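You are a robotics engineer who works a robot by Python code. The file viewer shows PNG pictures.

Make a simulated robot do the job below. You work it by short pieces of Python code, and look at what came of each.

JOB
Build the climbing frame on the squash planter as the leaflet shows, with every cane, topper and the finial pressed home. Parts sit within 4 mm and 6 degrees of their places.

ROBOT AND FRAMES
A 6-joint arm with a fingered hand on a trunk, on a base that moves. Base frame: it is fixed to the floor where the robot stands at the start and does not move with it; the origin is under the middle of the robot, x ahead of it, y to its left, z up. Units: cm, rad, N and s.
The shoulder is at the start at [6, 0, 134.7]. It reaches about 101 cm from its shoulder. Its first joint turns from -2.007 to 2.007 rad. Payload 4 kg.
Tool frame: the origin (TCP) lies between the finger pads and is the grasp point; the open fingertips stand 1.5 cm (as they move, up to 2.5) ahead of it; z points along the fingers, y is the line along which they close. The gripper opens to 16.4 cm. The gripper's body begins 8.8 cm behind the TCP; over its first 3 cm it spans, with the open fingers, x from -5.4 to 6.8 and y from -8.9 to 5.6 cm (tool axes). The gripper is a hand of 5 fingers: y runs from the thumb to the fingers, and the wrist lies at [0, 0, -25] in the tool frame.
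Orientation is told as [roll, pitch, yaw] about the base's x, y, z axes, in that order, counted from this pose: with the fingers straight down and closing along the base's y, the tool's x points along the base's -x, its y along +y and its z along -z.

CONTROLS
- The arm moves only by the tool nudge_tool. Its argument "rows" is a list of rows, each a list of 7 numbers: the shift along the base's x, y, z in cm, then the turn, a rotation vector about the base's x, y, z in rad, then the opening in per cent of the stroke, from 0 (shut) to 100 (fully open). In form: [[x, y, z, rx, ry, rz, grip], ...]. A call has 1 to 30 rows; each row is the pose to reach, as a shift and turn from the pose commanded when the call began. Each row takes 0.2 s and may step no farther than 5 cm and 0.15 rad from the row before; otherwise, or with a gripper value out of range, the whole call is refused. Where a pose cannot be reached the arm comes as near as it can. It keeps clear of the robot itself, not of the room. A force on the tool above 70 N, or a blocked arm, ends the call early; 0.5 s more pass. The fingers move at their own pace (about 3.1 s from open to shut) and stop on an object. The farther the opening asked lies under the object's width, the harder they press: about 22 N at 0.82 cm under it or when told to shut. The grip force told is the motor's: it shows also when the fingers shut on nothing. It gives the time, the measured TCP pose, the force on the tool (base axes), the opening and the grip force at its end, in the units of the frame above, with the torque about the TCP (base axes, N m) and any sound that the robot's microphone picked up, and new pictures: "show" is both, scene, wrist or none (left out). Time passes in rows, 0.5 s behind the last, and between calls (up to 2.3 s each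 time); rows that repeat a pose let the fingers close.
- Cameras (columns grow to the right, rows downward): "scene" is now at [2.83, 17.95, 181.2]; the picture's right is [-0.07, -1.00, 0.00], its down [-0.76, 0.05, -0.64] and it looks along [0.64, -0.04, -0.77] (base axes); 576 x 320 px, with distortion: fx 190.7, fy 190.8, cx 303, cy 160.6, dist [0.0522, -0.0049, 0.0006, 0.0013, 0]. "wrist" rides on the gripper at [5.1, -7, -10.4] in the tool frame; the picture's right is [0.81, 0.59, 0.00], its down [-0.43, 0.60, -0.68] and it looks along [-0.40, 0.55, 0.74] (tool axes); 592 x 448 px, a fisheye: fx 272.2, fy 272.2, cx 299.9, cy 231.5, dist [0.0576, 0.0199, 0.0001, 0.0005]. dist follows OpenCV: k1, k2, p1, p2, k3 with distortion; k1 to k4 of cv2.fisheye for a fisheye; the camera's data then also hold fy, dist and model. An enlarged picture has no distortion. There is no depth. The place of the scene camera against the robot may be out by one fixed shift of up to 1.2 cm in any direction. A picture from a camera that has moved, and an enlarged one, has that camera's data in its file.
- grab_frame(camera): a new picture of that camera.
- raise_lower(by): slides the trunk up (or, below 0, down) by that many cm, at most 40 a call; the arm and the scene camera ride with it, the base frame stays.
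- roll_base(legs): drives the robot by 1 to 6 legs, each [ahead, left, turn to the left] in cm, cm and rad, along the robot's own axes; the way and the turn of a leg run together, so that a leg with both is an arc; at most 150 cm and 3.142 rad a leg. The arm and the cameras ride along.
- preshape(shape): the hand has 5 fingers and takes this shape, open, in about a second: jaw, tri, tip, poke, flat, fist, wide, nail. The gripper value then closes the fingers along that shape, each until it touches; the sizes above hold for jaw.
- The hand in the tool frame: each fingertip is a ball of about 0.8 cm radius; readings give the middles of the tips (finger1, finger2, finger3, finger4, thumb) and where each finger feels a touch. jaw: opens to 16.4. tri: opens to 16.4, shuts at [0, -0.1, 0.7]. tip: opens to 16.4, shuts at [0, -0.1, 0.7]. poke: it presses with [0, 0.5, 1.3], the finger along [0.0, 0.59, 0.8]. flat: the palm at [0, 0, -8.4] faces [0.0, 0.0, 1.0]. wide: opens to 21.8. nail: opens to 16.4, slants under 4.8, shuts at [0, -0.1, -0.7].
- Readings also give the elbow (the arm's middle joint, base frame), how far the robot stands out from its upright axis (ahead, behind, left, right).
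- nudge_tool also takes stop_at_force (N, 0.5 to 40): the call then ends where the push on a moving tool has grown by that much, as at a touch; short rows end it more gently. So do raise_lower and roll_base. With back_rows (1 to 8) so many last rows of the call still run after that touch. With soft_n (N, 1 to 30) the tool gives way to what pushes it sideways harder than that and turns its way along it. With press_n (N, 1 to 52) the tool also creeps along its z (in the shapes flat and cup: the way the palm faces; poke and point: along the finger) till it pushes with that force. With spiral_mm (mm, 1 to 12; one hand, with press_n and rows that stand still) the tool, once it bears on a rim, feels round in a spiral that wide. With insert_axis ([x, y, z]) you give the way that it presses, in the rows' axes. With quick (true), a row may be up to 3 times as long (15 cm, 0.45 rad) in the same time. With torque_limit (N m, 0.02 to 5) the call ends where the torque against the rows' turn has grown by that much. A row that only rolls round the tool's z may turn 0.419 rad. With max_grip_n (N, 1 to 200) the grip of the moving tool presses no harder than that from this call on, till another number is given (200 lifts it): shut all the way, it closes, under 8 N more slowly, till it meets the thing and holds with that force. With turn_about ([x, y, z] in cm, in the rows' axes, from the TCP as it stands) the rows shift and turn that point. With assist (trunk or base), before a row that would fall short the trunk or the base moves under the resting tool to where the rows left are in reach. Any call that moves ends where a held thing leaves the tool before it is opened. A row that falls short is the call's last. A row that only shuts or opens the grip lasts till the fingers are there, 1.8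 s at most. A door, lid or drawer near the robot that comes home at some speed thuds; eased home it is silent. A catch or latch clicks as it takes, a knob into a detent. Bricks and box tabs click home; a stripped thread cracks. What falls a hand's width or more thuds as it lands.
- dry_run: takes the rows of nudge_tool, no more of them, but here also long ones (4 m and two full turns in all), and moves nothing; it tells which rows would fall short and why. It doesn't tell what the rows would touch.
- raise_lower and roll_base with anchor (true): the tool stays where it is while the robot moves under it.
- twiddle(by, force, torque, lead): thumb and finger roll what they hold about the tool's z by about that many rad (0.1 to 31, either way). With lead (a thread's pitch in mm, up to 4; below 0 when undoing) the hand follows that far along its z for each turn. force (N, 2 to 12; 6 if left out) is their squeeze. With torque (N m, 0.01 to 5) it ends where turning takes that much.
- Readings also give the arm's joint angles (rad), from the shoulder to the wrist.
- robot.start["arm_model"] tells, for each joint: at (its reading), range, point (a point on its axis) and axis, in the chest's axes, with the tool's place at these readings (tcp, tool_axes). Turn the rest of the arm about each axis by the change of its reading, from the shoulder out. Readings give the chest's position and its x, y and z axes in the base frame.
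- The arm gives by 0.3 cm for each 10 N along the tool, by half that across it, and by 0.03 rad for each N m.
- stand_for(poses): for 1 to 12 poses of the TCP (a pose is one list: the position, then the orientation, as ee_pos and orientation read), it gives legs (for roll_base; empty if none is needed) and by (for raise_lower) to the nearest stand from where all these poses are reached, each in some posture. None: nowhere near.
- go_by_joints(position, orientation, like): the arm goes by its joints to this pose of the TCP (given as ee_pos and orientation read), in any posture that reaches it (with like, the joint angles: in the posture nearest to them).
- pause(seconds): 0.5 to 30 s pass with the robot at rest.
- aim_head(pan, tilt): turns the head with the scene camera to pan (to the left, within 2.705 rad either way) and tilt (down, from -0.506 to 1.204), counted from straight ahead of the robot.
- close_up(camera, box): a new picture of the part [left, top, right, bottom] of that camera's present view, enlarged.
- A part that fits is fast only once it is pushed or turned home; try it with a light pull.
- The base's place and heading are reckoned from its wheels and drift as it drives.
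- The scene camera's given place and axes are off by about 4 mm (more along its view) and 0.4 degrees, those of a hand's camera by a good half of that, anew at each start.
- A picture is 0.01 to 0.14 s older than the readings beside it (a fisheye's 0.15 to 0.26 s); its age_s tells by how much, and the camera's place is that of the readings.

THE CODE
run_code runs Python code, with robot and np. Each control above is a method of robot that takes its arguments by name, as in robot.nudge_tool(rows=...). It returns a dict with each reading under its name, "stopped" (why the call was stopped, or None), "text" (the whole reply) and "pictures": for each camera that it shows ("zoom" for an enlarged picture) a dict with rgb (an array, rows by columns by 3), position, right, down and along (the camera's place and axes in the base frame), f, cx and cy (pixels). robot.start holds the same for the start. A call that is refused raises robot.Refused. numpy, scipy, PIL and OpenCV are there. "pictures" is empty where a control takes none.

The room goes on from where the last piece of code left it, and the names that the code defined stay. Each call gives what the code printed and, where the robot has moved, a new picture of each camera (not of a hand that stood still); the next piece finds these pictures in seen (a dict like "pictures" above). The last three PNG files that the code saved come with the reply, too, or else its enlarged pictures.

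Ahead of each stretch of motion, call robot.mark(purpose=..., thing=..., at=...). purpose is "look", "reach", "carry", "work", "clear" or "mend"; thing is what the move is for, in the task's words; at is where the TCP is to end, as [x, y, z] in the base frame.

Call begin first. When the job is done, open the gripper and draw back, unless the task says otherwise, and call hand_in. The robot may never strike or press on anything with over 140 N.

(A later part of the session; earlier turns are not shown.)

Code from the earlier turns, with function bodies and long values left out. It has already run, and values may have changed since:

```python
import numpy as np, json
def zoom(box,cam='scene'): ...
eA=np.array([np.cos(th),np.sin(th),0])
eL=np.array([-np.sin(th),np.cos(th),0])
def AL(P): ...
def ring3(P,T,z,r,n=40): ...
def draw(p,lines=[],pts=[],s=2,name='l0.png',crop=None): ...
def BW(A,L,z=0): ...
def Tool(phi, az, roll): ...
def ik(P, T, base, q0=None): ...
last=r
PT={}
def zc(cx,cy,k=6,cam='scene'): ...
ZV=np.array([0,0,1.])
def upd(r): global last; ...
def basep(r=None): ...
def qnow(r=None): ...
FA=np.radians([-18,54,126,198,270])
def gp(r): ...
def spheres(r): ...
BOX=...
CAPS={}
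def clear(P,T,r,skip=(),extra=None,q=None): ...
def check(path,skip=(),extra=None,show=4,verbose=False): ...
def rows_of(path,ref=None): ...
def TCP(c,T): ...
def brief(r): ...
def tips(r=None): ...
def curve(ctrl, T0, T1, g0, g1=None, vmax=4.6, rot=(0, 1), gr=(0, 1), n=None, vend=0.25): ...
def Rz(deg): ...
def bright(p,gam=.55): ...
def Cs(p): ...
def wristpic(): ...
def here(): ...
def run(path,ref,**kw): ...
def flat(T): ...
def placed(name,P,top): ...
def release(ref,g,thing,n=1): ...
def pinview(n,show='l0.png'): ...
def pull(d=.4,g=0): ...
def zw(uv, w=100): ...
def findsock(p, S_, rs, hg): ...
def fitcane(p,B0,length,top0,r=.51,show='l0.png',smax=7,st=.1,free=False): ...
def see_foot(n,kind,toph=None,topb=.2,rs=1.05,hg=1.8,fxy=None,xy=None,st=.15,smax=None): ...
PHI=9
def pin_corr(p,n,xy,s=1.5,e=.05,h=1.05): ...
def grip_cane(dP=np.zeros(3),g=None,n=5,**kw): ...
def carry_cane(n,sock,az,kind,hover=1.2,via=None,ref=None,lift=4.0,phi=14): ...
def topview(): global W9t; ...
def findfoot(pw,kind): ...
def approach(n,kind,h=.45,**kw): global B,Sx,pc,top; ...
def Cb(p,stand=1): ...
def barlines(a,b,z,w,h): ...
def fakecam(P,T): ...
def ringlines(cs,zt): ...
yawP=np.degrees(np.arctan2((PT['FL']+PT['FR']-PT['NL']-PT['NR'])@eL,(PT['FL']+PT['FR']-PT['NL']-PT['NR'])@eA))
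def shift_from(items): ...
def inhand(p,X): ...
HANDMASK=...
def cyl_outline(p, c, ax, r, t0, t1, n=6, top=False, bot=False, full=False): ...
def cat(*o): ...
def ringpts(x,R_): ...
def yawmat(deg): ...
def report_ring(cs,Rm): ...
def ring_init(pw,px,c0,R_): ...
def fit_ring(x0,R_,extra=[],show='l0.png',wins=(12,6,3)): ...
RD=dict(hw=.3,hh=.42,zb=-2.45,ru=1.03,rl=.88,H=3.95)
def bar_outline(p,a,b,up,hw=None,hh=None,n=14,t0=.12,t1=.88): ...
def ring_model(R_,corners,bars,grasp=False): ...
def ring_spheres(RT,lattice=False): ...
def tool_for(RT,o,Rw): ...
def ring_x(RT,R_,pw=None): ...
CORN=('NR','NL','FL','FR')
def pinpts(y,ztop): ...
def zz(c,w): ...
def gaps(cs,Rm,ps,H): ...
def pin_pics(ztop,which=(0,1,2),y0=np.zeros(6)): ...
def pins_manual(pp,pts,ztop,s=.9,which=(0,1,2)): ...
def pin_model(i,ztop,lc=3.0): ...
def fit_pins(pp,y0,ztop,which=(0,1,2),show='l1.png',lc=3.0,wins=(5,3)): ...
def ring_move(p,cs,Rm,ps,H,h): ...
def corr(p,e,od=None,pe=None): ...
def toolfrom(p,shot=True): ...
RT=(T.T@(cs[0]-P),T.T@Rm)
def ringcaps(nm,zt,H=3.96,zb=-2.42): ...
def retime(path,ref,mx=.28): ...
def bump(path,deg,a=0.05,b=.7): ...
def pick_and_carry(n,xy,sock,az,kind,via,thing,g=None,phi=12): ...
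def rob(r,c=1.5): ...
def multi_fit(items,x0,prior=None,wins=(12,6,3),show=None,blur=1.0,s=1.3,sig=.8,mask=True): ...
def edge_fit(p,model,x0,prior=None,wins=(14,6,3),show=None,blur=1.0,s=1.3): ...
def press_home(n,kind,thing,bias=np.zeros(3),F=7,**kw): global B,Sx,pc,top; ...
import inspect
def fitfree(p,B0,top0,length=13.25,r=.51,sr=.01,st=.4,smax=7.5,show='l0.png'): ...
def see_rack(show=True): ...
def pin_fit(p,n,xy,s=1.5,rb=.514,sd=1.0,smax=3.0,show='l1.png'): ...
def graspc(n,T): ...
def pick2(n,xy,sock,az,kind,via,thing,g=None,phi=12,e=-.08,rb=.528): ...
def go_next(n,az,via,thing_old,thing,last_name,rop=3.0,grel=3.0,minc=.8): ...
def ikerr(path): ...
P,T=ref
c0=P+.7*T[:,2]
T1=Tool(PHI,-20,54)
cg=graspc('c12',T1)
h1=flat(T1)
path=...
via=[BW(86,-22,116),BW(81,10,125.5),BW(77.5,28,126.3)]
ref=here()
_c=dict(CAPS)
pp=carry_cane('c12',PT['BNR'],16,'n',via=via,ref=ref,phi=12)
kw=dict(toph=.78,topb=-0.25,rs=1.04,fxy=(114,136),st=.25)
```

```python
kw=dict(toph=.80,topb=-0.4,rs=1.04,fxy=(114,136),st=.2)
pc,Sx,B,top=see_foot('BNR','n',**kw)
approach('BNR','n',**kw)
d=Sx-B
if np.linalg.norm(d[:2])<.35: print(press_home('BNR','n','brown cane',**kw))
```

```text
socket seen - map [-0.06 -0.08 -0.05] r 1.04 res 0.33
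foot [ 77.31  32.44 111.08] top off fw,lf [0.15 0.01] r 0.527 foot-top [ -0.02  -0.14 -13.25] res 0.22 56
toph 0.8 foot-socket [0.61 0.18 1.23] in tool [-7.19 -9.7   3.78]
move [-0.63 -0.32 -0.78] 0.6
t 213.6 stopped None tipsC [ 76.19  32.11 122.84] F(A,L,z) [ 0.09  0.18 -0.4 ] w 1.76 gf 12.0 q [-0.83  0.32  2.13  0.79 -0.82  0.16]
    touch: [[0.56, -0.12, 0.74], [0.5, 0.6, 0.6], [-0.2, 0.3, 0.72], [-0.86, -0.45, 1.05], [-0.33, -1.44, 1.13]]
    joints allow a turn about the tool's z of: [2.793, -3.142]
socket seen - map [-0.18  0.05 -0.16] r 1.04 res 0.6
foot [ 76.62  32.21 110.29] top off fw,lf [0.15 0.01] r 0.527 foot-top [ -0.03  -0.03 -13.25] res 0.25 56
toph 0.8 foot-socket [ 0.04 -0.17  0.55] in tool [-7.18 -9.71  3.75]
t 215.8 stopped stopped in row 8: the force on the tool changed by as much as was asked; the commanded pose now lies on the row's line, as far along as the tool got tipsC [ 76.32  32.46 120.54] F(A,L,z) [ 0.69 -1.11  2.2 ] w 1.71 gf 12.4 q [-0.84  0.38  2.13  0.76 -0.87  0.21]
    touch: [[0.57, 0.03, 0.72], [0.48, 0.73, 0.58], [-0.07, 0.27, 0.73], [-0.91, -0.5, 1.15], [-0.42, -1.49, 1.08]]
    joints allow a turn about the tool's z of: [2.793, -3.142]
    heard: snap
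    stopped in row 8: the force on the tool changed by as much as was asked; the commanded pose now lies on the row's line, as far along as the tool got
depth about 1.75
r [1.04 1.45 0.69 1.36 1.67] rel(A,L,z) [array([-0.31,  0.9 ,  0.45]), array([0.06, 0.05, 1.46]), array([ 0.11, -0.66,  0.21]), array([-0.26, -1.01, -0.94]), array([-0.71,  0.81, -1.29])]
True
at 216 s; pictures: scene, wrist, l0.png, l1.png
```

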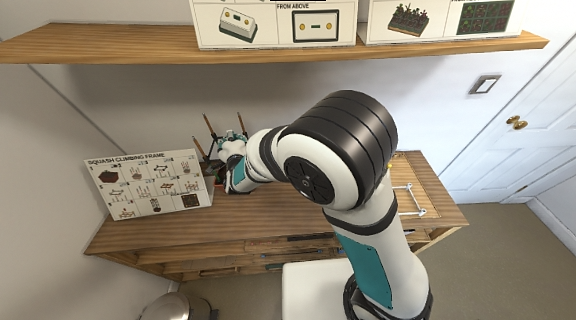

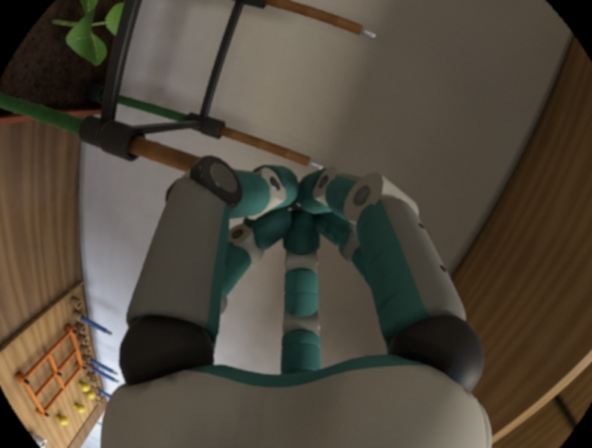

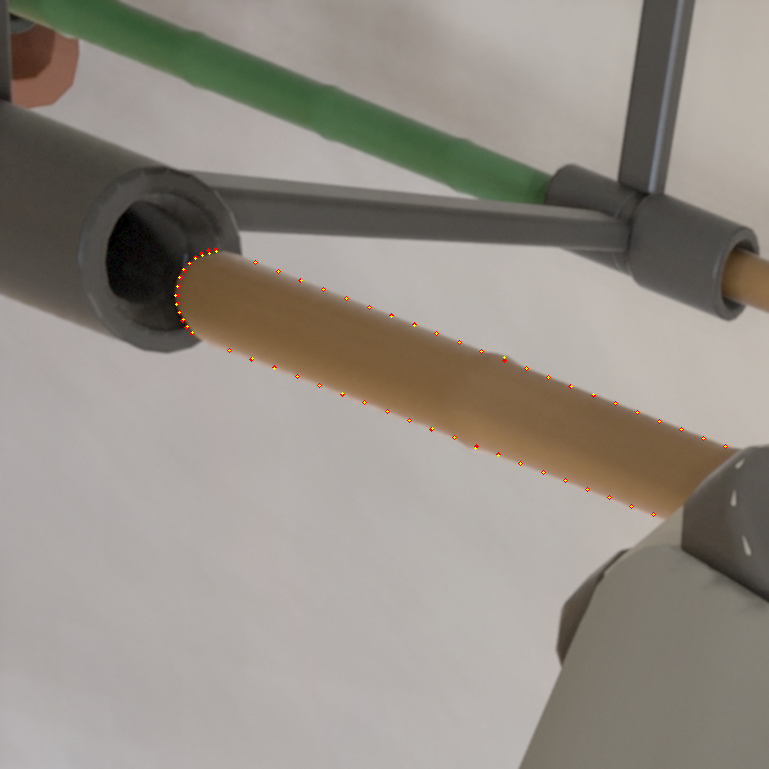

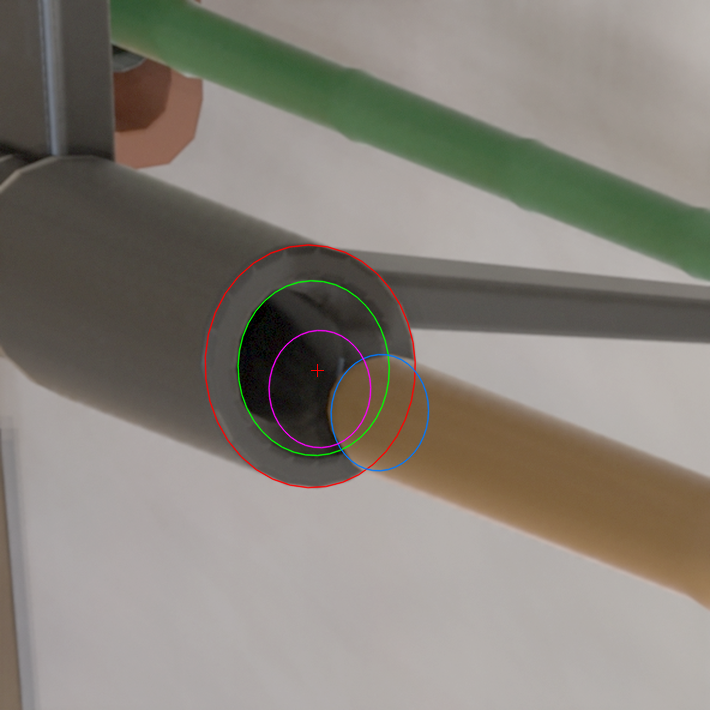

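```python
placed('nNR',PT['BNR'],121.4)
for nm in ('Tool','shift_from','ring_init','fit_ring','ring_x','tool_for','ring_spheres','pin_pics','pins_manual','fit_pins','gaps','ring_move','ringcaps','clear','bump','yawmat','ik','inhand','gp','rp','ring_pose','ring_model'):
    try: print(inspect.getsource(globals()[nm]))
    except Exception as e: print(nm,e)
print(RT,RD)
```

```text
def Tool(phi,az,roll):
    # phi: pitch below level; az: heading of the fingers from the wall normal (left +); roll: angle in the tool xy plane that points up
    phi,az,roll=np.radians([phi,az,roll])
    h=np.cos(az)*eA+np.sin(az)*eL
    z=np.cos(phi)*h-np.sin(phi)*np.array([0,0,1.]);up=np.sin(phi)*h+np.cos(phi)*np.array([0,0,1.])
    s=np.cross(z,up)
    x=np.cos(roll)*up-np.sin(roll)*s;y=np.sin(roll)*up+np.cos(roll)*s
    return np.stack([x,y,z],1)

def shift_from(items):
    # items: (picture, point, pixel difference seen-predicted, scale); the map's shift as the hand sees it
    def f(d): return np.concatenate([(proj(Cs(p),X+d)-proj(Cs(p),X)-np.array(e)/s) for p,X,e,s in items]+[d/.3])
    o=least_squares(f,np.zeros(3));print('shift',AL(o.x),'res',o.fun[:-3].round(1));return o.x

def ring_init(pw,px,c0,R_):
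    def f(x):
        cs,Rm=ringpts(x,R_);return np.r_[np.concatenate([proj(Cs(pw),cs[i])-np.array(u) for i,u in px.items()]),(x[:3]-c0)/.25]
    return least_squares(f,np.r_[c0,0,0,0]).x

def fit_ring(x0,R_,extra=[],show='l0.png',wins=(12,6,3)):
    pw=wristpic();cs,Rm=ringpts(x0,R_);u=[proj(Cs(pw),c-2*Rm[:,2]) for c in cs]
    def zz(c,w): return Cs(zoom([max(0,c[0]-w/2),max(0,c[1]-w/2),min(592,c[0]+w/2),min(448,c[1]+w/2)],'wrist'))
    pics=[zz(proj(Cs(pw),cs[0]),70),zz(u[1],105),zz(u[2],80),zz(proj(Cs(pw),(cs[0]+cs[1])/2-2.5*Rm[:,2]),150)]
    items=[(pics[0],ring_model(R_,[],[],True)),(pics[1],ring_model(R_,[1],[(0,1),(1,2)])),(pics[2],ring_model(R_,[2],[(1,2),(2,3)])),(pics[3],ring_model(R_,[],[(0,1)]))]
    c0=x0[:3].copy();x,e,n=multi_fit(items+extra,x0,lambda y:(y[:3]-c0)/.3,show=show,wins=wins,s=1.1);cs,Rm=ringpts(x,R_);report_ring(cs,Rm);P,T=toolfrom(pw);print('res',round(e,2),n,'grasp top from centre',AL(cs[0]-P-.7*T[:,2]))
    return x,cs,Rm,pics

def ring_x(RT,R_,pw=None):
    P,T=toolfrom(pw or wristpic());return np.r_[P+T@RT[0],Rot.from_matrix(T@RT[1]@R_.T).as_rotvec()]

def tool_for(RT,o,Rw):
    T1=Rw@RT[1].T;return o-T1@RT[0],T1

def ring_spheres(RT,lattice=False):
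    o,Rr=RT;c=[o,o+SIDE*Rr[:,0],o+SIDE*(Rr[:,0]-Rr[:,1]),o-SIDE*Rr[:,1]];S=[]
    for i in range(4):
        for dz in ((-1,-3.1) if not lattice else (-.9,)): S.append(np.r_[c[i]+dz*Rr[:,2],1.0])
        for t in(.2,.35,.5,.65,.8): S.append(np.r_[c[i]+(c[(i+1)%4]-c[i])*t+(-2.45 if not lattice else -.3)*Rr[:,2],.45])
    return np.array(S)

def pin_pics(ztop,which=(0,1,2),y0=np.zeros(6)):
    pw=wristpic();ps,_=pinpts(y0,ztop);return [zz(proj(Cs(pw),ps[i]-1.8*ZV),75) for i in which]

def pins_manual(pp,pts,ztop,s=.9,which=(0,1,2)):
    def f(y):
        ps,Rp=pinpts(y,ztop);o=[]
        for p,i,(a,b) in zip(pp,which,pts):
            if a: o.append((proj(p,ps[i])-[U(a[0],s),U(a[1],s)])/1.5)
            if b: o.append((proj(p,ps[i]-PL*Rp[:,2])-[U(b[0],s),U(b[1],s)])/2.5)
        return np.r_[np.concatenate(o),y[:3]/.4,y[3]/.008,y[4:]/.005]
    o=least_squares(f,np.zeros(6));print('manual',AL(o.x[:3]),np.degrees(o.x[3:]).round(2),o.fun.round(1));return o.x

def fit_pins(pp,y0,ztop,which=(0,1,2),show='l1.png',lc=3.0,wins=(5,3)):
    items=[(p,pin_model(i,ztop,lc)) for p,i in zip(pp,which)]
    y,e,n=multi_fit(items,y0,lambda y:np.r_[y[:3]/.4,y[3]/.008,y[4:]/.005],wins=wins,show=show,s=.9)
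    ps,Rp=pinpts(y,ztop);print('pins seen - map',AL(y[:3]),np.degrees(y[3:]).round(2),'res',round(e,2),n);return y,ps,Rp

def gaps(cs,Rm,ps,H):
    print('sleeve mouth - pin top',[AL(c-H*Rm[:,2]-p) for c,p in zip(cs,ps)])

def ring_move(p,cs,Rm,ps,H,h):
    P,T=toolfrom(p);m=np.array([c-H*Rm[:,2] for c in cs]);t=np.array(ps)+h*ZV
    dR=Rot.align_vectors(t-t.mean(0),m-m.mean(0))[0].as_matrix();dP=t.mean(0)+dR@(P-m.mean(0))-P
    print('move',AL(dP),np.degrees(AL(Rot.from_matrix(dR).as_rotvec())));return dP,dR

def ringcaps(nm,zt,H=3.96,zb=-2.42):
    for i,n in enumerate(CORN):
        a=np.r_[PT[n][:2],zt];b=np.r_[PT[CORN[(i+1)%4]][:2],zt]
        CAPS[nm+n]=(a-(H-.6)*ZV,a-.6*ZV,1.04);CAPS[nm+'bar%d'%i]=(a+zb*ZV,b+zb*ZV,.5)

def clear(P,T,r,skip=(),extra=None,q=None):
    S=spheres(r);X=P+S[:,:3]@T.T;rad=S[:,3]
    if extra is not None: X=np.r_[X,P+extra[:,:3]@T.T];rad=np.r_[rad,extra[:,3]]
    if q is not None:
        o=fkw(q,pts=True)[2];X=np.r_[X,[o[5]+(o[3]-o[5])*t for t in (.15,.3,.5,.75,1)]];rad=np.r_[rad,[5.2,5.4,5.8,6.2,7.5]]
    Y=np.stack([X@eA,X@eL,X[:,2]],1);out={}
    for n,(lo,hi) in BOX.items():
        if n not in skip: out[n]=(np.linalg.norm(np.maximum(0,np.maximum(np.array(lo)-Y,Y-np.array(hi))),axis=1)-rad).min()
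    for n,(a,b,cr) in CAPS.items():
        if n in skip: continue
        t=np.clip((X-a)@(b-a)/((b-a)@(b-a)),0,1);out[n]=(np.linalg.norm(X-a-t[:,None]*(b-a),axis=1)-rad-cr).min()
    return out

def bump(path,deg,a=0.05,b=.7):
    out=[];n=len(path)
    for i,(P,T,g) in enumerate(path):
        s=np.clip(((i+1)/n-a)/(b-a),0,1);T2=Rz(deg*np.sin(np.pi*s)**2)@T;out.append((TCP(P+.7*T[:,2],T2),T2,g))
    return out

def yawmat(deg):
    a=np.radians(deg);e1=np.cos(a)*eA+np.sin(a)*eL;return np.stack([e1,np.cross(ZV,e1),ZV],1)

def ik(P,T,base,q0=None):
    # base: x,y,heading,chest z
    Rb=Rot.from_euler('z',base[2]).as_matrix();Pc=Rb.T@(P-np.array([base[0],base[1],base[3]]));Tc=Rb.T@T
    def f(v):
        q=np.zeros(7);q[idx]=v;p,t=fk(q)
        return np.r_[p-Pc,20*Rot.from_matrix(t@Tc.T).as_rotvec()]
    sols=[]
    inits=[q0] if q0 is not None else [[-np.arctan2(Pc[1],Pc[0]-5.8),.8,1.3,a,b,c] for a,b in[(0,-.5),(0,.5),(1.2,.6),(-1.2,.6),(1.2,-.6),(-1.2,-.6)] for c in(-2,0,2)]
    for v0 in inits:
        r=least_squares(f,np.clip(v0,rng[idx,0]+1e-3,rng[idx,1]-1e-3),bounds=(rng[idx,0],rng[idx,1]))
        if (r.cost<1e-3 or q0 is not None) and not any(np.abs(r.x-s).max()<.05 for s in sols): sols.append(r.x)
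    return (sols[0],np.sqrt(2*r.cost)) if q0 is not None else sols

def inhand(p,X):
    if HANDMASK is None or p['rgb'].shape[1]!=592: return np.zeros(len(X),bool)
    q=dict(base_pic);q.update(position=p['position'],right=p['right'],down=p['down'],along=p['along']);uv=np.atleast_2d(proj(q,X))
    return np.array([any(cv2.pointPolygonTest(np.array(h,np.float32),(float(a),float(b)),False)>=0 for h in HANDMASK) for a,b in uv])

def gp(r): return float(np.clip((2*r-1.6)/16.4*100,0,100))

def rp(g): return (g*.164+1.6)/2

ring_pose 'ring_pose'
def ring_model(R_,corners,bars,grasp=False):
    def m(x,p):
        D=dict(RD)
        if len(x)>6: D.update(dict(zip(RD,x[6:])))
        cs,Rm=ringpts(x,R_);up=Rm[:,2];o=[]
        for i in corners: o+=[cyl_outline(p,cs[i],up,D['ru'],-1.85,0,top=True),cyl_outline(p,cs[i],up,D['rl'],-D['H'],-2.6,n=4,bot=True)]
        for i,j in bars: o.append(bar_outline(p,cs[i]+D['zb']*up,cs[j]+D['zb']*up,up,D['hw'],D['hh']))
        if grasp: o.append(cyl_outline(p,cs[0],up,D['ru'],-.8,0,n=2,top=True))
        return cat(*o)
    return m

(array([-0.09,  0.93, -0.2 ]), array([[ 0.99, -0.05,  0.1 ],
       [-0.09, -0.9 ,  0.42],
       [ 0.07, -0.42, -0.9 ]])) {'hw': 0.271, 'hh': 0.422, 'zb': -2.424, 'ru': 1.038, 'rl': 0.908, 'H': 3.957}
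at 216 s; pictures: none, as the robot has not moved
```

```python
print(BOX)
RTb=RT
Rw=yawmat(90+yawP)
P1,T1=tool_for(RTb,np.r_[PT['NR'][:2],109.9],Rw)
def ang(T): return np.degrees(np.arcsin(-T[2,2])).round(1),np.degrees(np.arctan2(T[:,2]@eL,T[:,2]@eA)).round(1)
print(ang(T1))
for daz in (0,-5,-10,-15):
    Rr=(Rz(daz)@T1).T@Rw;RTx=(RTb[0],Rr)
    for zt in (123.9,126.5):
        P2,T2=tool_for(RTx,np.r_[PT['NR'][:2],zt],Rw)
        s=ik(P2,T2,basep())
        print(daz,zt,ang(T2),[np.round(q,2) for q in s],sorted([(round(v,1),k) for k,v in clear(P2,T2,1.8,('nNR',),None,s[0]).items()])[:3])
for nm,az in (('wC',8),('wD',-82),('wB',98),('wA',-172)):
    T=Tool(60,az,72);P=TCP(np.r_[PT[nm][:2],85.75],T);s=ik(P,T,basep())
    print(nm,[np.round(q,2) for q in s], sorted([(round(v,1),k) for k,v in clear(P,T,2.9,(nm,),None,s[0] if s else None).items()])[:4])
```

```text
{'wall': ([98.4, -200, 0], [120, 200, 300]), 'shelf': ([73.5, -61, 147.7], [100, 110, 190]), 'bench': ([50, -70, 0], [100, 110, 82.9]), 'planter': ([73.5, 29, 80], [94, 49.5, 93.3]), 'plant': ([78, 34.5, 90], [88, 44, 100.8])}
(np.float64(64.6), np.float64(8.9))
0 123.9 (np.float64(64.6), np.float64(8.9)) [array([-0.72,  0.41,  1.5 ,  2.84, -0.88, -2.18]), array([-0.72,  0.41,  1.5 , -0.3 ,  0.88,  0.96])] [(np.float64(2.8), 'shelf'), (np.float64(10.9), 'R1NR'), (np.float64(10.9), 'nNL')]
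0 126.5 (np.float64(64.6), np.float64(8.9)) [array([-0.72,  0.39,  1.45,  2.85, -0.93, -2.2 ]), array([-0.72,  0.4 ,  1.45, -0.29,  0.93,  0.94])] [(np.float64(2.6), 'shelf'), (np.float64(11.8), 'nNL'), (np.float64(13.1), 'nFR')]
-5 123.9 (np.float64(64.6), np.float64(3.9)) [array([-0.74,  0.43,  1.47,  2.8 , -0.91, -2.07]), array([-0.74,  0.43,  1.47, -0.34,  0.91,  1.07])] [(np.float64(2.9), 'shelf'), (np.float64(10.6), 'nNL'), (np.float64(10.9), 'R1NR')]
-5 126.5 (np.float64(64.6), np.float64(3.9)) [array([-0.74,  0.41,  1.43,  2.81, -0.97, -2.09]), array([-0.74,  0.41,  1.43, -0.33,  0.97,  1.05])] [(np.float64(2.7), 'shelf'), (np.float64(11.7), 'nNL'), (np.float64(13.0), 'nFR')]
-10 123.9 (np.float64(64.6), np.float64(-1.1)) [array([-0.75,  0.45,  1.44,  2.77, -0.96, -1.96]), array([-0.75,  0.45,  1.44, -0.37,  0.96,  1.18])] [(np.float64(2.9), 'shelf'), (np.float64(10.3), 'nNL'), (np.float64(10.9), 'R1NR')]
-10 126.5 (np.float64(64.6), np.float64(-1.1)) [array([-0.75,  0.43,  1.4 ,  2.78, -1.01, -1.99]), array([-0.75,  0.43,  1.4 , -0.36,  1.01,  1.16])] [(np.float64(2.7), 'shelf'), (np.float64(11.6), 'nNL'), (np.float64(12.9), 'nFR')]
-15 123.9 (np.float64(64.6), np.float64(-6.1)) [array([-0.76,  0.47,  1.41,  2.74, -1.  , -1.86]), array([-0.76,  0.47,  1.41, -0.4 ,  1.  ,  1.28])] [(np.float64(2.8), 'shelf'), (np.float64(10.0), 'nNL'), (np.float64(10.9), 'R1NR')]
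-15 126.5 (np.float64(64.6), np.float64(-6.1)) [array([-0.76,  0.46,  1.37,  2.76, -1.06, -1.89]), array([-0.76,  0.46,  1.37, -0.38,  1.06,  1.26])] [(np.float64(2.6), 'shelf'), (np.float64(11.5), 'nNL'), (np.float64(12.8), 'nFR')]
wC [array([ 1.12,  0.89,  1.86,  1.2 ,  0.54, -2.04]), array([ 1.12,  0.89,  1.86, -1.95, -0.53,  1.1 ])] [(np.float64(0.6), 'bench'), (np.float64(1.0), 'wbar2'), (np.float64(1.5), 'wbar1'), (np.float64(9.3), 'wD')]
wD [array([ 0.43,  0.76,  2.26,  1.2 , -0.47,  0.09])] [(np.float64(0.3), 'fin'), (np.float64(0.6), 'bench'), (np.float64(1.0), 'wbar3'), (np.float64(1.4), 'wbar2')]
wB [] [(np.float64(0.6), 'bench'), (np.float64(1.0), 'wbar1'), (np.float64(1.5), 'wbar0'), (np.float64(7.5), 'y1')]
wA [] [(np.float64(0.6), 'bench'), (np.float64(1.0), 'wbar0'), (np.float64(1.3), 'oNR'), (np.float64(1.4), 'wbar3')]
at 216 s; pictures: none, as the robot has not moved
```

```python
print(CAPS['fin'],AL(CAPS['fin'][0]),AL(CAPS['fin'][1]),np.degrees(FA))
def near(P,T,r,name):
    S=spheres(r);X=P+S[:,:3]@T.T;a,b,cr=CAPS[name];t=np.clip((X-a)@(b-a)/((b-a)@(b-a)),0,1);d=np.linalg.norm(X-a-t[:,None]*(b-a),axis=1)-S[:,3]-cr;i=d.argmin();return i//6,i%6,d[i].round(2)
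for phi in (56,60,64):
  for az in (-76,-82,-90,-98):
    for roll in (62,72,82,92):
        T=Tool(phi,az,roll);P=TCP(np.r_[PT['wD'][:2],85.75],T)
        c=clear(P,T,2.6,('wD',));c2=clear(P,T,1.8,('wD',))
        print(phi,az,roll,near(P,T,2.6,'fin'),{k:round(float(min(c[k],c2[k])),1) for k in ('fin','bench','wbar2','wbar3')})
```

```text
(array([68.54, -1.55, 82.9 ]), array([68.54, -1.55, 86.85]), 1.45) [ 61.2  -30.91  82.9 ] [ 61.2  -30.91  86.85] [-18.  54. 126. 198. 270.]
56 -76 62 (np.int64(0), np.int64(1), np.float64(0.55)) {'fin': 0.6, 'bench': 0.7, 'wbar2': 0.8, 'wbar3': 0.7}
56 -76 72 (np.int64(0), np.int64(1), np.float64(0.15)) {'fin': 0.1, 'bench': 0.6, 'wbar2': 0.7, 'wbar3': 0.7}
56 -76 82 (np.int64(0), np.int64(1), np.float64(-0.11)) {'fin': -0.1, 'bench': 0.6, 'wbar2': 0.7, 'wbar3': 0.7}
56 -76 92 (np.int64(0), np.int64(1), np.float64(-0.18)) {'fin': -0.2, 'bench': 0.5, 'wbar2': 0.7, 'wbar3': 0.7}
56 -82 62 (np.int64(0), np.int64(1), np.float64(0.78)) {'fin': 0.8, 'bench': 0.7, 'wbar2': 0.8, 'wbar3': 0.7}
56 -82 72 (np.int64(0), np.int64(2), np.float64(0.3)) {'fin': 0.3, 'bench': 0.6, 'wbar2': 0.7, 'wbar3': 0.7}
56 -82 82 (np.int64(0), np.int64(2), np.float64(-0.14)) {'fin': -0.1, 'bench': 0.6, 'wbar2': 0.7, 'wbar3': 0.7}
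56 -82 92 (np.int64(0), np.int64(2), np.float64(-0.36)) {'fin': -0.4, 'bench': 0.5, 'wbar2': 0.7, 'wbar3': 0.7}
56 -90 62 (np.int64(4), np.int64(1), np.float64(0.42)) {'fin': 0.4, 'bench': 0.7, 'wbar2': 0.7, 'wbar3': 0.6}
56 -90 72 (np.int64(0), np.int64(2), np.float64(0.43)) {'fin': 0.4, 'bench': 0.6, 'wbar2': 0.7, 'wbar3': 0.6}
56 -90 82 (np.int64(0), np.int64(2), np.float64(-0.14)) {'fin': -0.1, 'bench': 0.6, 'wbar2': 0.6, 'wbar3': 0.6}
56 -90 92 (np.int64(0), np.int64(2), np.float64(-0.59)) {'fin': -0.6, 'bench': 0.5, 'wbar2': 0.6, 'wbar3': 0.6}
56 -98 62 (np.int64(4), np.int64(2), np.float64(-0.28)) {'fin': -0.3, 'bench': 0.7, 'wbar2': 0.7, 'wbar3': 0.5}
56 -98 72 (np.int64(4), np.int64(2), np.float64(0.35)) {'fin': 0.3, 'bench': 0.6, 'wbar2': 0.7, 'wbar3': 0.6}
56 -98 82 (np.int64(0), np.int64(2), np.float64(0.09)) {'fin': 0.1, 'bench': 0.6, 'wbar2': 0.6, 'wbar3': 0.6}
56 -98 92 (np.int64(0), np.int64(2), np.float64(-0.52)) {'fin': -0.5, 'bench': 0.5, 'wbar2': 0.6, 'wbar3': 0.5}
60 -76 62 (np.int64(0), np.int64(1), np.float64(0.65)) {'fin': 0.6, 'bench': 0.9, 'wbar2': 0.9, 'wbar3': 0.8}
60 -76 72 (np.int64(0), np.int64(1), np.float64(0.23)) {'fin': 0.2, 'bench': 0.8, 'wbar2': 0.8, 'wbar3': 0.8}
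60 -76 82 (np.int64(0), np.int64(1), np.float64(-0.06)) {'fin': -0.1, 'bench': 0.7, 'wbar2': 0.8, 'wbar3': 0.8}
60 -76 92 (np.int64(0), np.int64(1), np.float64(-0.16)) {'fin': -0.2, 'bench': 0.7, 'wbar2': 0.8, 'wbar3': 0.8}
60 -82 62 (np.int64(4), np.int64(1), np.float64(0.86)) {'fin': 0.9, 'bench': 0.9, 'wbar2': 0.9, 'wbar3': 0.8}
60 -82 72 (np.int64(0), np.int64(1), np.float64(0.42)) {'fin': 0.4, 'bench': 0.8, 'wbar2': 0.8, 'wbar3': 0.8}
60 -82 82 (np.int64(0), np.int64(1), np.float64(0.05)) {'fin': 0.0, 'bench': 0.7, 'wbar2': 0.8, 'wbar3': 0.8}
60 -82 92 (np.int64(0), np.int64(2), np.float64(-0.18)) {'fin': -0.2, 'bench': 0.7, 'wbar2': 0.8, 'wbar3': 0.8}
60 -90 62 (np.int64(4), np.int64(1), np.float64(0.42)) {'fin': 0.4, 'bench': 0.9, 'wbar2': 0.8, 'wbar3': 0.7}
60 -90 72 (np.int64(0), np.int64(2), np.float64(0.7)) {'fin': 0.7, 'bench': 0.8, 'wbar2': 0.8, 'wbar3': 0.7}
60 -90 82 (np.int64(0), np.int64(2), np.float64(0.13)) {'fin': 0.1, 'bench': 0.7, 'wbar2': 0.8, 'wbar3': 0.8}
60 -90 92 (np.int64(0), np.int64(2), np.float64(-0.32)) {'fin': -0.3, 'bench': 0.7, 'wbar2': 0.8, 'wbar3': 0.7}
60 -98 62 (np.int64(4), np.int64(2), np.float64(-0.21)) {'fin': -0.2, 'bench': 0.9, 'wbar2': 0.8, 'wbar3': 0.6}
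60 -98 72 (np.int64(4), np.int64(2), np.float64(0.38)) {'fin': 0.4, 'bench': 0.8, 'wbar2': 0.8, 'wbar3': 0.7}
60 -98 82 (np.int64(0), np.int64(2), np.float64(0.38)) {'fin': 0.4, 'bench': 0.7, 'wbar2': 0.8, 'wbar3': 0.7}
60 -98 92 (np.int64(0), np.int64(2), np.float64(-0.21)) {'fin': -0.2, 'bench': 0.7, 'wbar2': 0.8, 'wbar3': 0.6}
64 -76 62 (np.int64(0), np.int64(1), np.float64(0.74)) {'fin': 0.7, 'bench': 1.0, 'wbar2': 1.0, 'wbar3': 0.9}
64 -76 72 (np.int64(0), np.int64(1), np.float64(0.31)) {'fin': 0.3, 'bench': 0.9, 'wbar2': 0.9, 'wbar3': 0.9}
64 -76 82 (np.int64(0), np.int64(1), np.float64(-0.01)) {'fin': -0.0, 'bench': 0.9, 'wbar2': 0.9, 'wbar3': 0.9}
64 -76 92 (np.int64(0), np.int64(1), np.float64(-0.13)) {'fin': -0.1, 'bench': 0.9, 'wbar2': 0.9, 'wbar3': 0.9}
64 -82 62 (np.int64(4), np.int64(1), np.float64(0.86)) {'fin': 0.9, 'bench': 1.0, 'wbar2': 1.0, 'wbar3': 0.9}
64 -82 72 (np.int64(0), np.int64(1), np.float64(0.51)) {'fin': 0.5, 'bench': 0.9, 'wbar2': 0.9, 'wbar3': 0.9}
64 -82 82 (np.int64(0), np.int64(1), np.float64(0.12)) {'fin': 0.1, 'bench': 0.9, 'wbar2': 0.9, 'wbar3': 0.9}
64 -82 92 (np.int64(0), np.int64(1), np.float64(-0.12)) {'fin': -0.1, 'bench': 0.9, 'wbar2': 0.9, 'wbar3': 0.8}
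64 -90 62 (np.int64(4), np.int64(1), np.float64(0.42)) {'fin': 0.4, 'bench': 1.0, 'wbar2': 0.9, 'wbar3': 0.8}
64 -90 72 (np.int64(0), np.int64(1), np.float64(0.86)) {'fin': 0.9, 'bench': 0.9, 'wbar2': 0.9, 'wbar3': 0.8}
64 -90 82 (np.int64(0), np.int64(1), np.float64(0.39)) {'fin': 0.4, 'bench': 0.9, 'wbar2': 0.9, 'wbar3': 0.8}
64 -90 92 (np.int64(0), np.int64(2), np.float64(-0.06)) {'fin': -0.1, 'bench': 0.9, 'wbar2': 0.9, 'wbar3': 0.7}
64 -98 62 (np.int64(4), np.int64(2), np.float64(-0.09)) {'fin': -0.1, 'bench': 1.0, 'wbar2': 0.9, 'wbar3': 0.7}
64 -98 72 (np.int64(4), np.int64(1), np.float64(0.46)) {'fin': 0.5, 'bench': 0.9, 'wbar2': 0.9, 'wbar3': 0.8}
64 -98 82 (np.int64(0), np.int64(2), np.float64(0.67)) {'fin': 0.7, 'bench': 0.9, 'wbar2': 0.9, 'wbar3': 0.8}
64 -98 92 (np.int64(0), np.int64(2), np.float64(0.1)) {'fin': 0.1, 'bench': 0.9, 'wbar2': 0.9, 'wbar3': 0.6}
at 216 s; pictures: none, as the robot has not moved
```

```python
ref=here();P,T=ref;c0=P+.7*T[:,2];T1=Tool(61,-82,64);h0=flat(T);cg=np.r_[PT['wD'][:2],89.3]
def plan_w(ref):
    P,T=ref;c0=P+.7*T[:,2]
    return curve([c0,c0-3.5*h0+2*ZV,BW(75,17,124),BW(72,-12,114),BW(60,-33,100),cg+4*ZV,cg],T,T1,gp(3.0),gp(2.6),rot=(.1,.85),vend=.2)
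path=plan_w(ref);Q=check(path,verbose=True,show=6);print(len(retime(path,ref)))
```

```text
0 [ 74.31  31.57 121.42] [-0.85  0.34  2.17  0.76 -0.87  0.21] 0.0
1 [ 73.26  29.65 122.34] [-0.83  0.28  2.24  0.75 -0.86  0.22] 0.0
2 [ 73.    26.55 123.06] [-0.78  0.21  2.31  0.69 -0.85  0.25] 0.0
3 [ 73.43  22.61 123.49] [-0.72  0.14  2.37  0.65 -0.81  0.27] 0.0
4 [ 73.68  18.65 123.3 ] [-0.66  0.09  2.41  0.68 -0.77  0.28] 0.0
5 [ 73.68  14.74 122.69] [-0.6   0.05  2.44  0.73 -0.73  0.27] 0.0
6 [ 73.53  10.89 121.82] [-0.55  0.02  2.47  0.81 -0.69  0.24] 0.0
7 [ 73.28   7.1  120.76] [-0.5  -0.01  2.49  0.91 -0.65  0.2 ] 0.0
8 [ 72.96   3.36 119.58] [-0.45 -0.02  2.49  1.04 -0.62  0.13] 0.0
9 [ 72.56  -0.35 118.29] [-0.39 -0.02  2.48  1.19 -0.58  0.05] 0.0
10 [ 71.99  -3.99 116.91] [-0.32 -0.02  2.47  1.34 -0.55 -0.06] 0.0
11 [ 71.26  -7.57 115.42] [-0.25 -0.    2.45  1.51 -0.54 -0.17] 0.0
12 [ 70.35 -11.06 113.82] [-0.18  0.02  2.43  1.66 -0.53 -0.28] 0.0
13 [ 69.26 -14.46 112.12] [-0.11  0.06  2.41  1.8  -0.53 -0.38] 0.0
14 [ 67.97 -17.74 110.31] [-0.03  0.1   2.38  1.91 -0.54 -0.47] 0.0
15 [ 66.49 -20.88 108.4 ] [ 0.05  0.15  2.36  2.   -0.54 -0.53] 0.0
16 [ 64.84 -23.9  106.41] [ 0.13  0.2   2.34  2.05 -0.55 -0.58] 0.0
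17 [ 63.16 -26.84 104.31] [ 0.21  0.26  2.32  2.08 -0.54 -0.6 ] 0.0
18 [ 61.45 -29.65 102.05] [ 0.28  0.32  2.31  2.07 -0.52 -0.61] 0.0
19 [ 59.69 -32.2   99.52] [ 0.36  0.38  2.31  1.95 -0.48 -0.53] 0.0
20 [ 58.01 -33.74  96.27] [ 0.41  0.46  2.33  1.73 -0.43 -0.33] 0.0
21 [ 57.19 -34.19  93.33] [ 0.43  0.54  2.33  1.53 -0.42 -0.14] 0.0
22 [ 56.93 -34.33  91.17] [ 0.44  0.61  2.31  1.41 -0.42 -0.02] 0.0
23 [ 56.89 -34.35  89.91] [ 0.44  0.64  2.3   1.35 -0.43  0.05] 0.0
rows 24 max dq 0.23 ik err 0.0 min|q5| 0.42 q end [ 0.44  0.64  2.3   1.35 -0.43  0.05] clear [('wD', (1.2, 23)), ('nNR', (1.6, 0)), ('fin', (1.7, 23)), ('wbar2', (3.9, 23)), ('wbar3', (3.9, 23)), ('bench', (4.4, 23))]
24
at 216 s; pictures: none, as the robot has not moved
```

```python
dr=robot.dry_run(rows=rows_of(path,ref));print(dr['text'][:400])
if 'short' not in dr['text'] or 'no row' in dr['text'].lower():
    release(ref,gp(3.0),'brown cane');ref=here();path=plan_w(ref)
    robot.mark(purpose='reach',thing='white ring',at=(path[-1][0]-3.5*ZV).tolist())
    run(path,ref)
    pw=wristpic();draw(Cs(pw),[],[PT[n] for n in ('wA','wB','wC','wD','fin')],1.6,'l0.png')
```

```text
every row is in reach
fingertips at the last pose, as now bent (base frame): [[67.3, -6.5, 89.5], [67.2, -7.7, 90.2], [66.0, -7.5, 89.6], [65.0, -6.8, 89.2], [66.2, -5.4, 88.8]]
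t 217.2 stopped None tipsC [ 76.29  32.48 120.5 ] F(A,L,z) [-0.22 -0.45  0.  ] w 4.48 gf 0.0 q [-0.84  0.38  2.13  0.76 -0.86  0.21]
    mean force: [0.62, -0.27, 0.75]
    joints allow a turn about the tool's z of: [2.793, -3.142]
t 223.1 stopped None tipsC [ 57.08 -34.96  89.35] F(A,L,z) [-0.27 -0.09 -0.3 ] w 3.74 gf 0.1 q [ 0.45  0.63  2.31  1.34 -0.43  0.06]
    joints allow a turn about the tool's z of: [2.967, -2.967]
at 223 s; pictures: scene, wrist, l0.png
```

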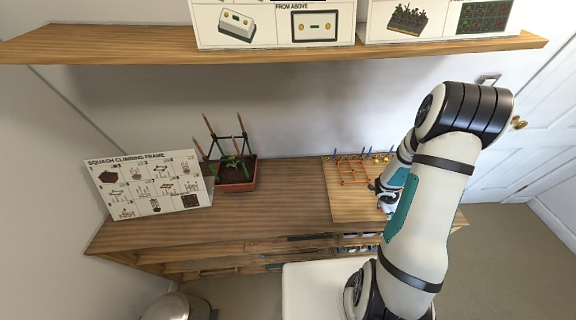

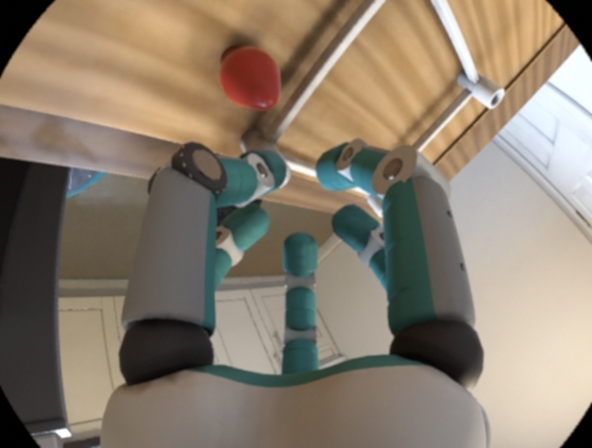

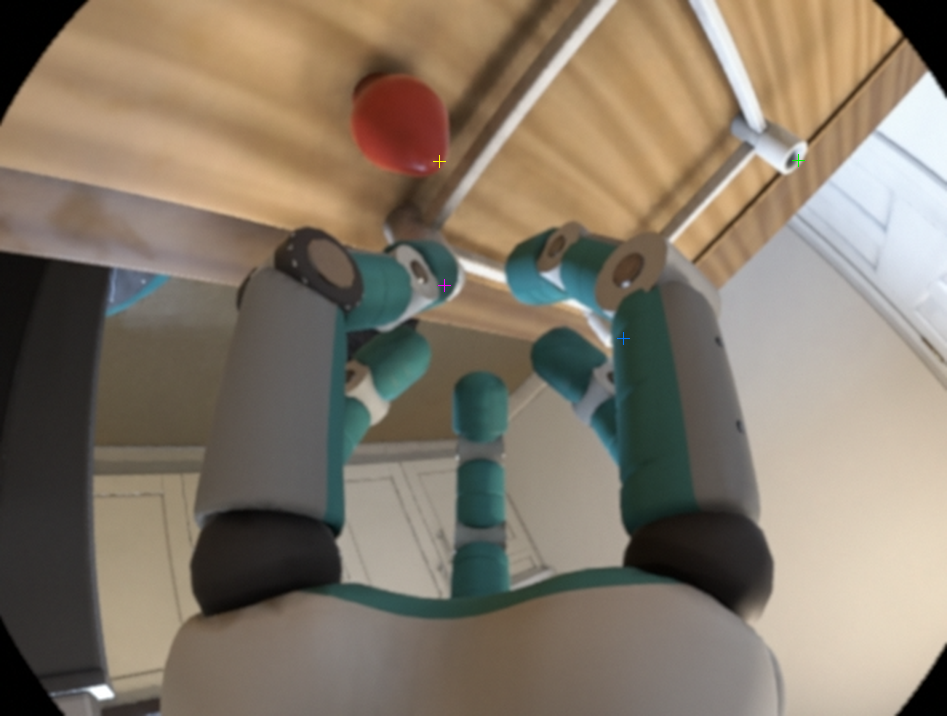

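```python
R_w=yawmat(np.degrees(np.arctan2(*(AL(PT['wA']-PT['wD'])[[1,0]]))))
x0=np.r_[PT['wD'],0,0,0];cs,Rm=ringpts(x0,R_w)
pA=Cs(zoom([420,30,530,150],'wrist'));pB=Cs(zoom([225,0,400,190],'wrist'))
d=shift_from([(pw,PT['wB'],(791-798,157-160),1.6),(pw,PT['fin'],(422-439,168-161),1.6)])
hm=HANDMASK
items=[(pA,ring_model(R_w,[2],[(1,2),(2,3)])),(pB,ring_model(R_w,[],[(0,1)]))]
x,e,n=multi_fit(items,np.r_[PT['wD']+d,0,0,0],lambda y:np.r_[(y[:3]-PT['wD'])/.3,y[3:]/.006],show='l0.png',wins=(8,5,3,2),s=1.1)
print(AL(x[:3]-PT['wD']),np.degrees(AL(x[3:])),e,n)
finpic=zoom([205,30,300,125],'wrist');draw(bright(Cs(finpic)),[],[PT['fin']+x[:3]-PT['wD']],1.3,'l1.png')
z1=zc(222,145,4.5);draw(Cs(z1),[[PT['B'+n],PT['B'+n]+11.5*ZV] for n in CORN],[PT['B'+n] for n in CORN],1.5,'l2.png')
```

```text
shift [-0.35  0.22 -0.17] res [-0.1  2.4  0.  -1.2]
[-0.33 -0.01 -0.15] [ 0.39 -0.46  0.75] 0.2911048758035566 98
at 223 s; pictures: l0.png, l1.png, l2.png
```

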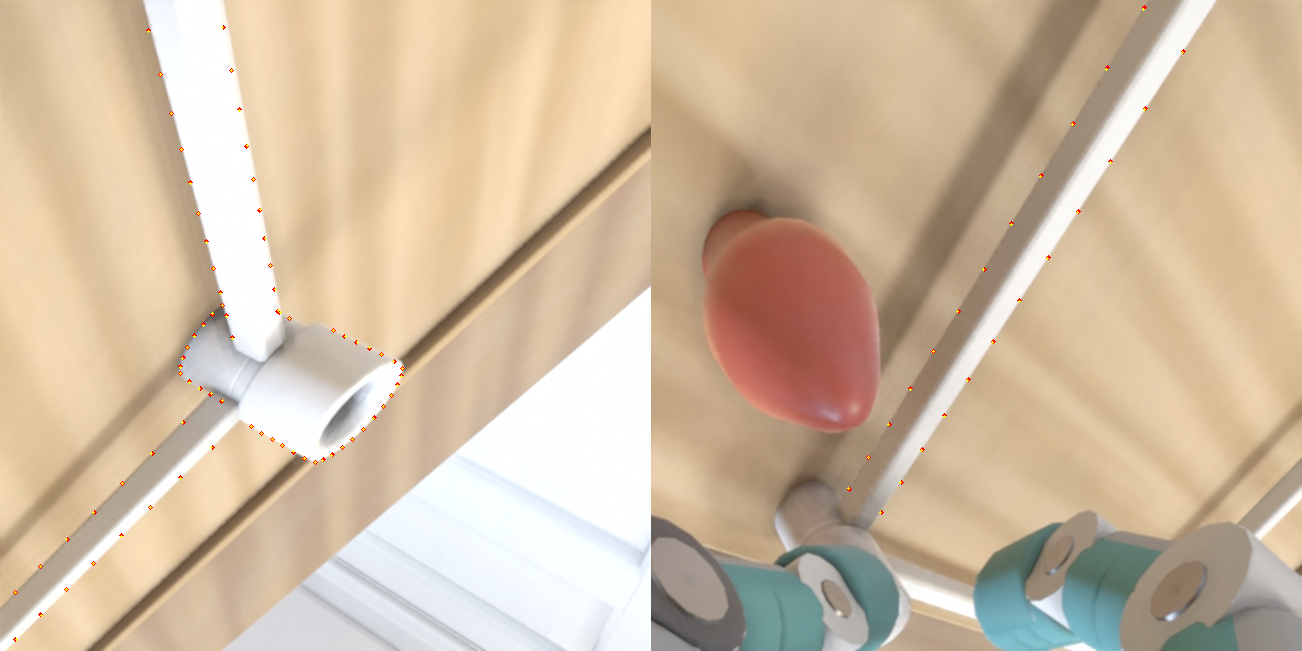

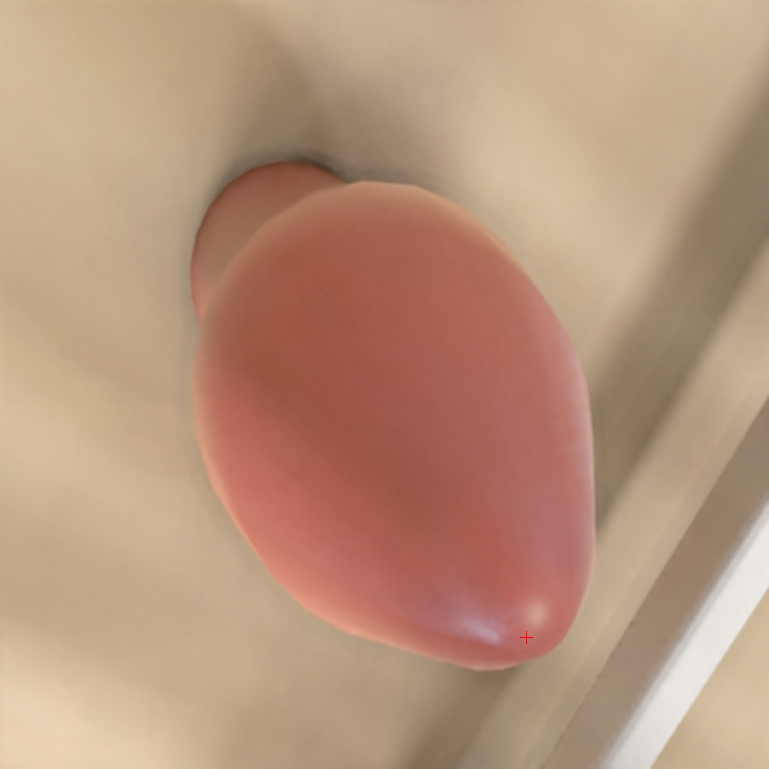

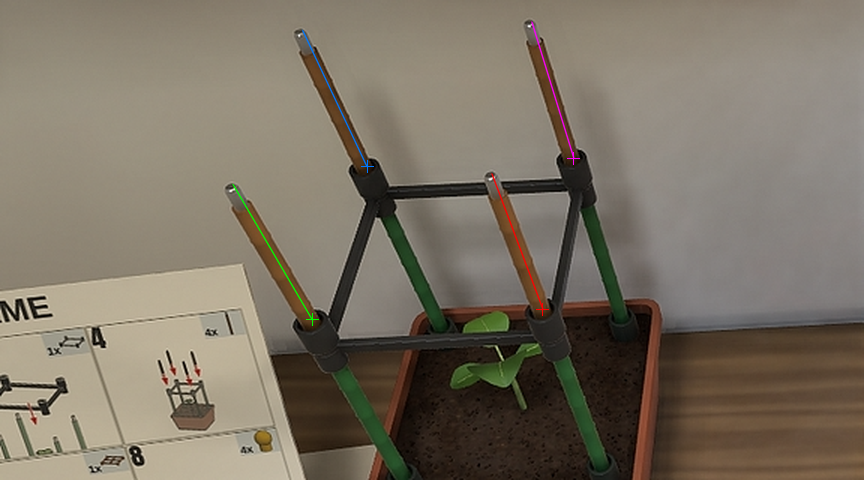

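```python
xw=x.copy();P,T=toolfrom(pw);dP=xw[:3]-1.05*ZV-(P+.7*T[:,2]);print(AL(dP))
g=gp(2.6)
rows=[[float(v) for v in np.r_[dP[:2]*a,dP[2]*b,0,0,0,g]] for a,b in ((.7,.15),(1,.45),(1,.75),(1,.93),(1,1))]
r=upd(robot.nudge_tool(rows=rows));brief(r)
pw=wristpic();p=zc(290,190,3,'wrist');P,T=toolfrom(p);c=P+.7*T[:,2]
draw(bright(Cs(p)),[ring3(xw[:3],np.eye(3),0,1.04),ring3(c+1.05*ZV,np.eye(3),0,1.04)],[c],1.5,'l0.png')
```

```text
[-0.36  0.28 -3.8 ]
t 224.4 stopped None tipsC [ 56.73 -34.49  85.66] F(A,L,z) [-0.74 -1.09  0.2 ] w 3.74 gf 0.0 q [ 0.44  0.75  2.28  1.18 -0.46  0.24]
    touch: [[2.14, -1.18, 1.51], -, -, -, -]
    joints allow a turn about the tool's z of: [2.793, -3.142]
at 224 s; pictures: scene, wrist, l0.png
```

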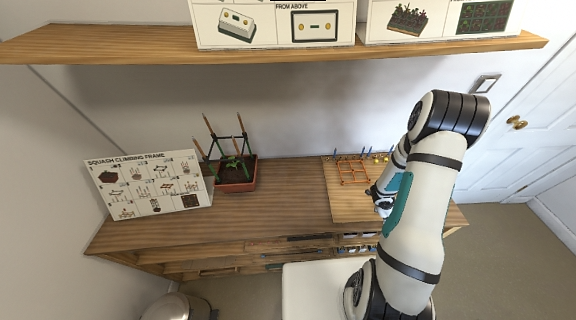

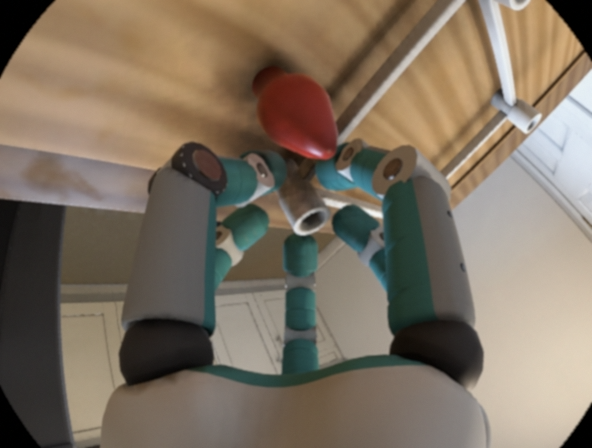

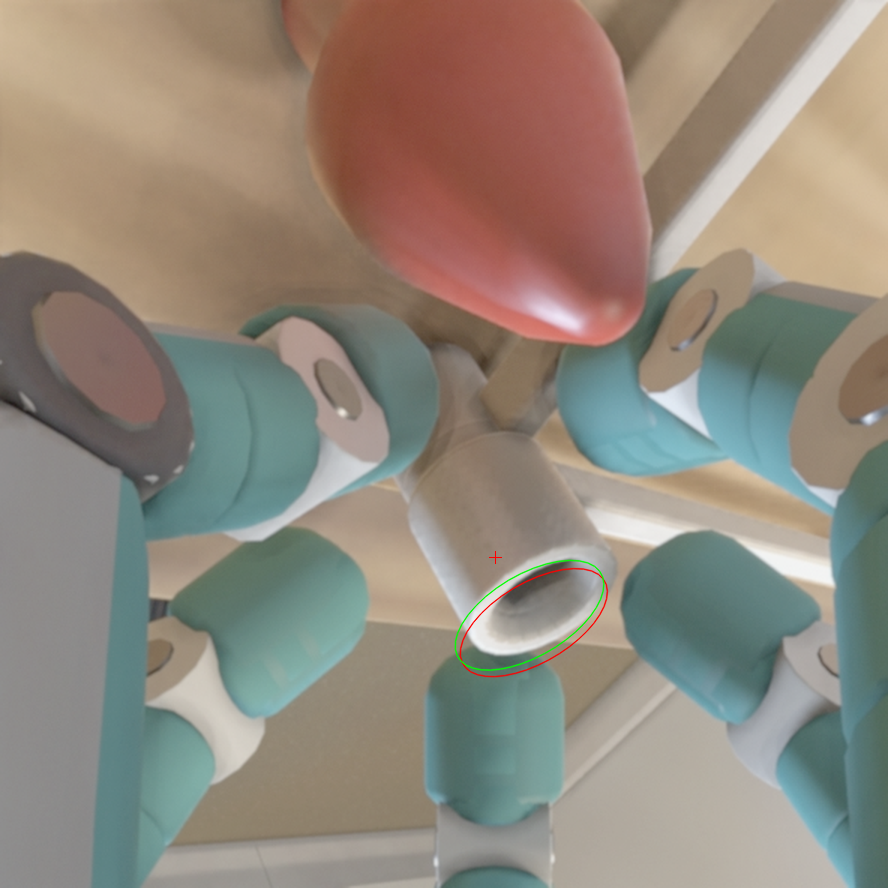

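```python
pG=Cs(zoom([270,170,345,245],'wrist'));pA=Cs(zoom([470,50,580,160],'wrist'));pB=Cs(zoom([330,0,540,170],'wrist'))
items=[(pG,ring_model(R_w,[],[],True)),(pA,ring_model(R_w,[2],[(1,2),(2,3)])),(pB,ring_model(R_w,[],[(0,1)]))]
x,e,n=multi_fit(items,xw,lambda y:np.r_[(y[:3]-xw[:3])/.3,y[3:]/.01],show='l0.png',wins=(20,12,6,3,2),s=.9,mask=False)
print(AL(x[:3]-c),np.degrees(AL(x[3:])),e,n);tips()
finpic2=zoom([240,55,350,165],'wrist');draw(bright(Cs(finpic2)),[],[PT['fin']+x[:3]-PT['wD']],1.3,'l1.png')
```

```text
[-0.01  0.02  1.16] [ 0.61 -0.1   0.79] 0.19470737163220989 102
r [2.63 2.6  2.64 2.69 2.62] rel(A,L,z) [array([2.62, 0.1 , 0.25]), array([ 0.79, -2.12,  1.29]), array([-2.18, -1.34,  0.65]), array([-2.15,  1.32, -0.92]), array([ 0.86,  2.21, -1.11])]
at 224 s; pictures: l0.png, l1.png
```

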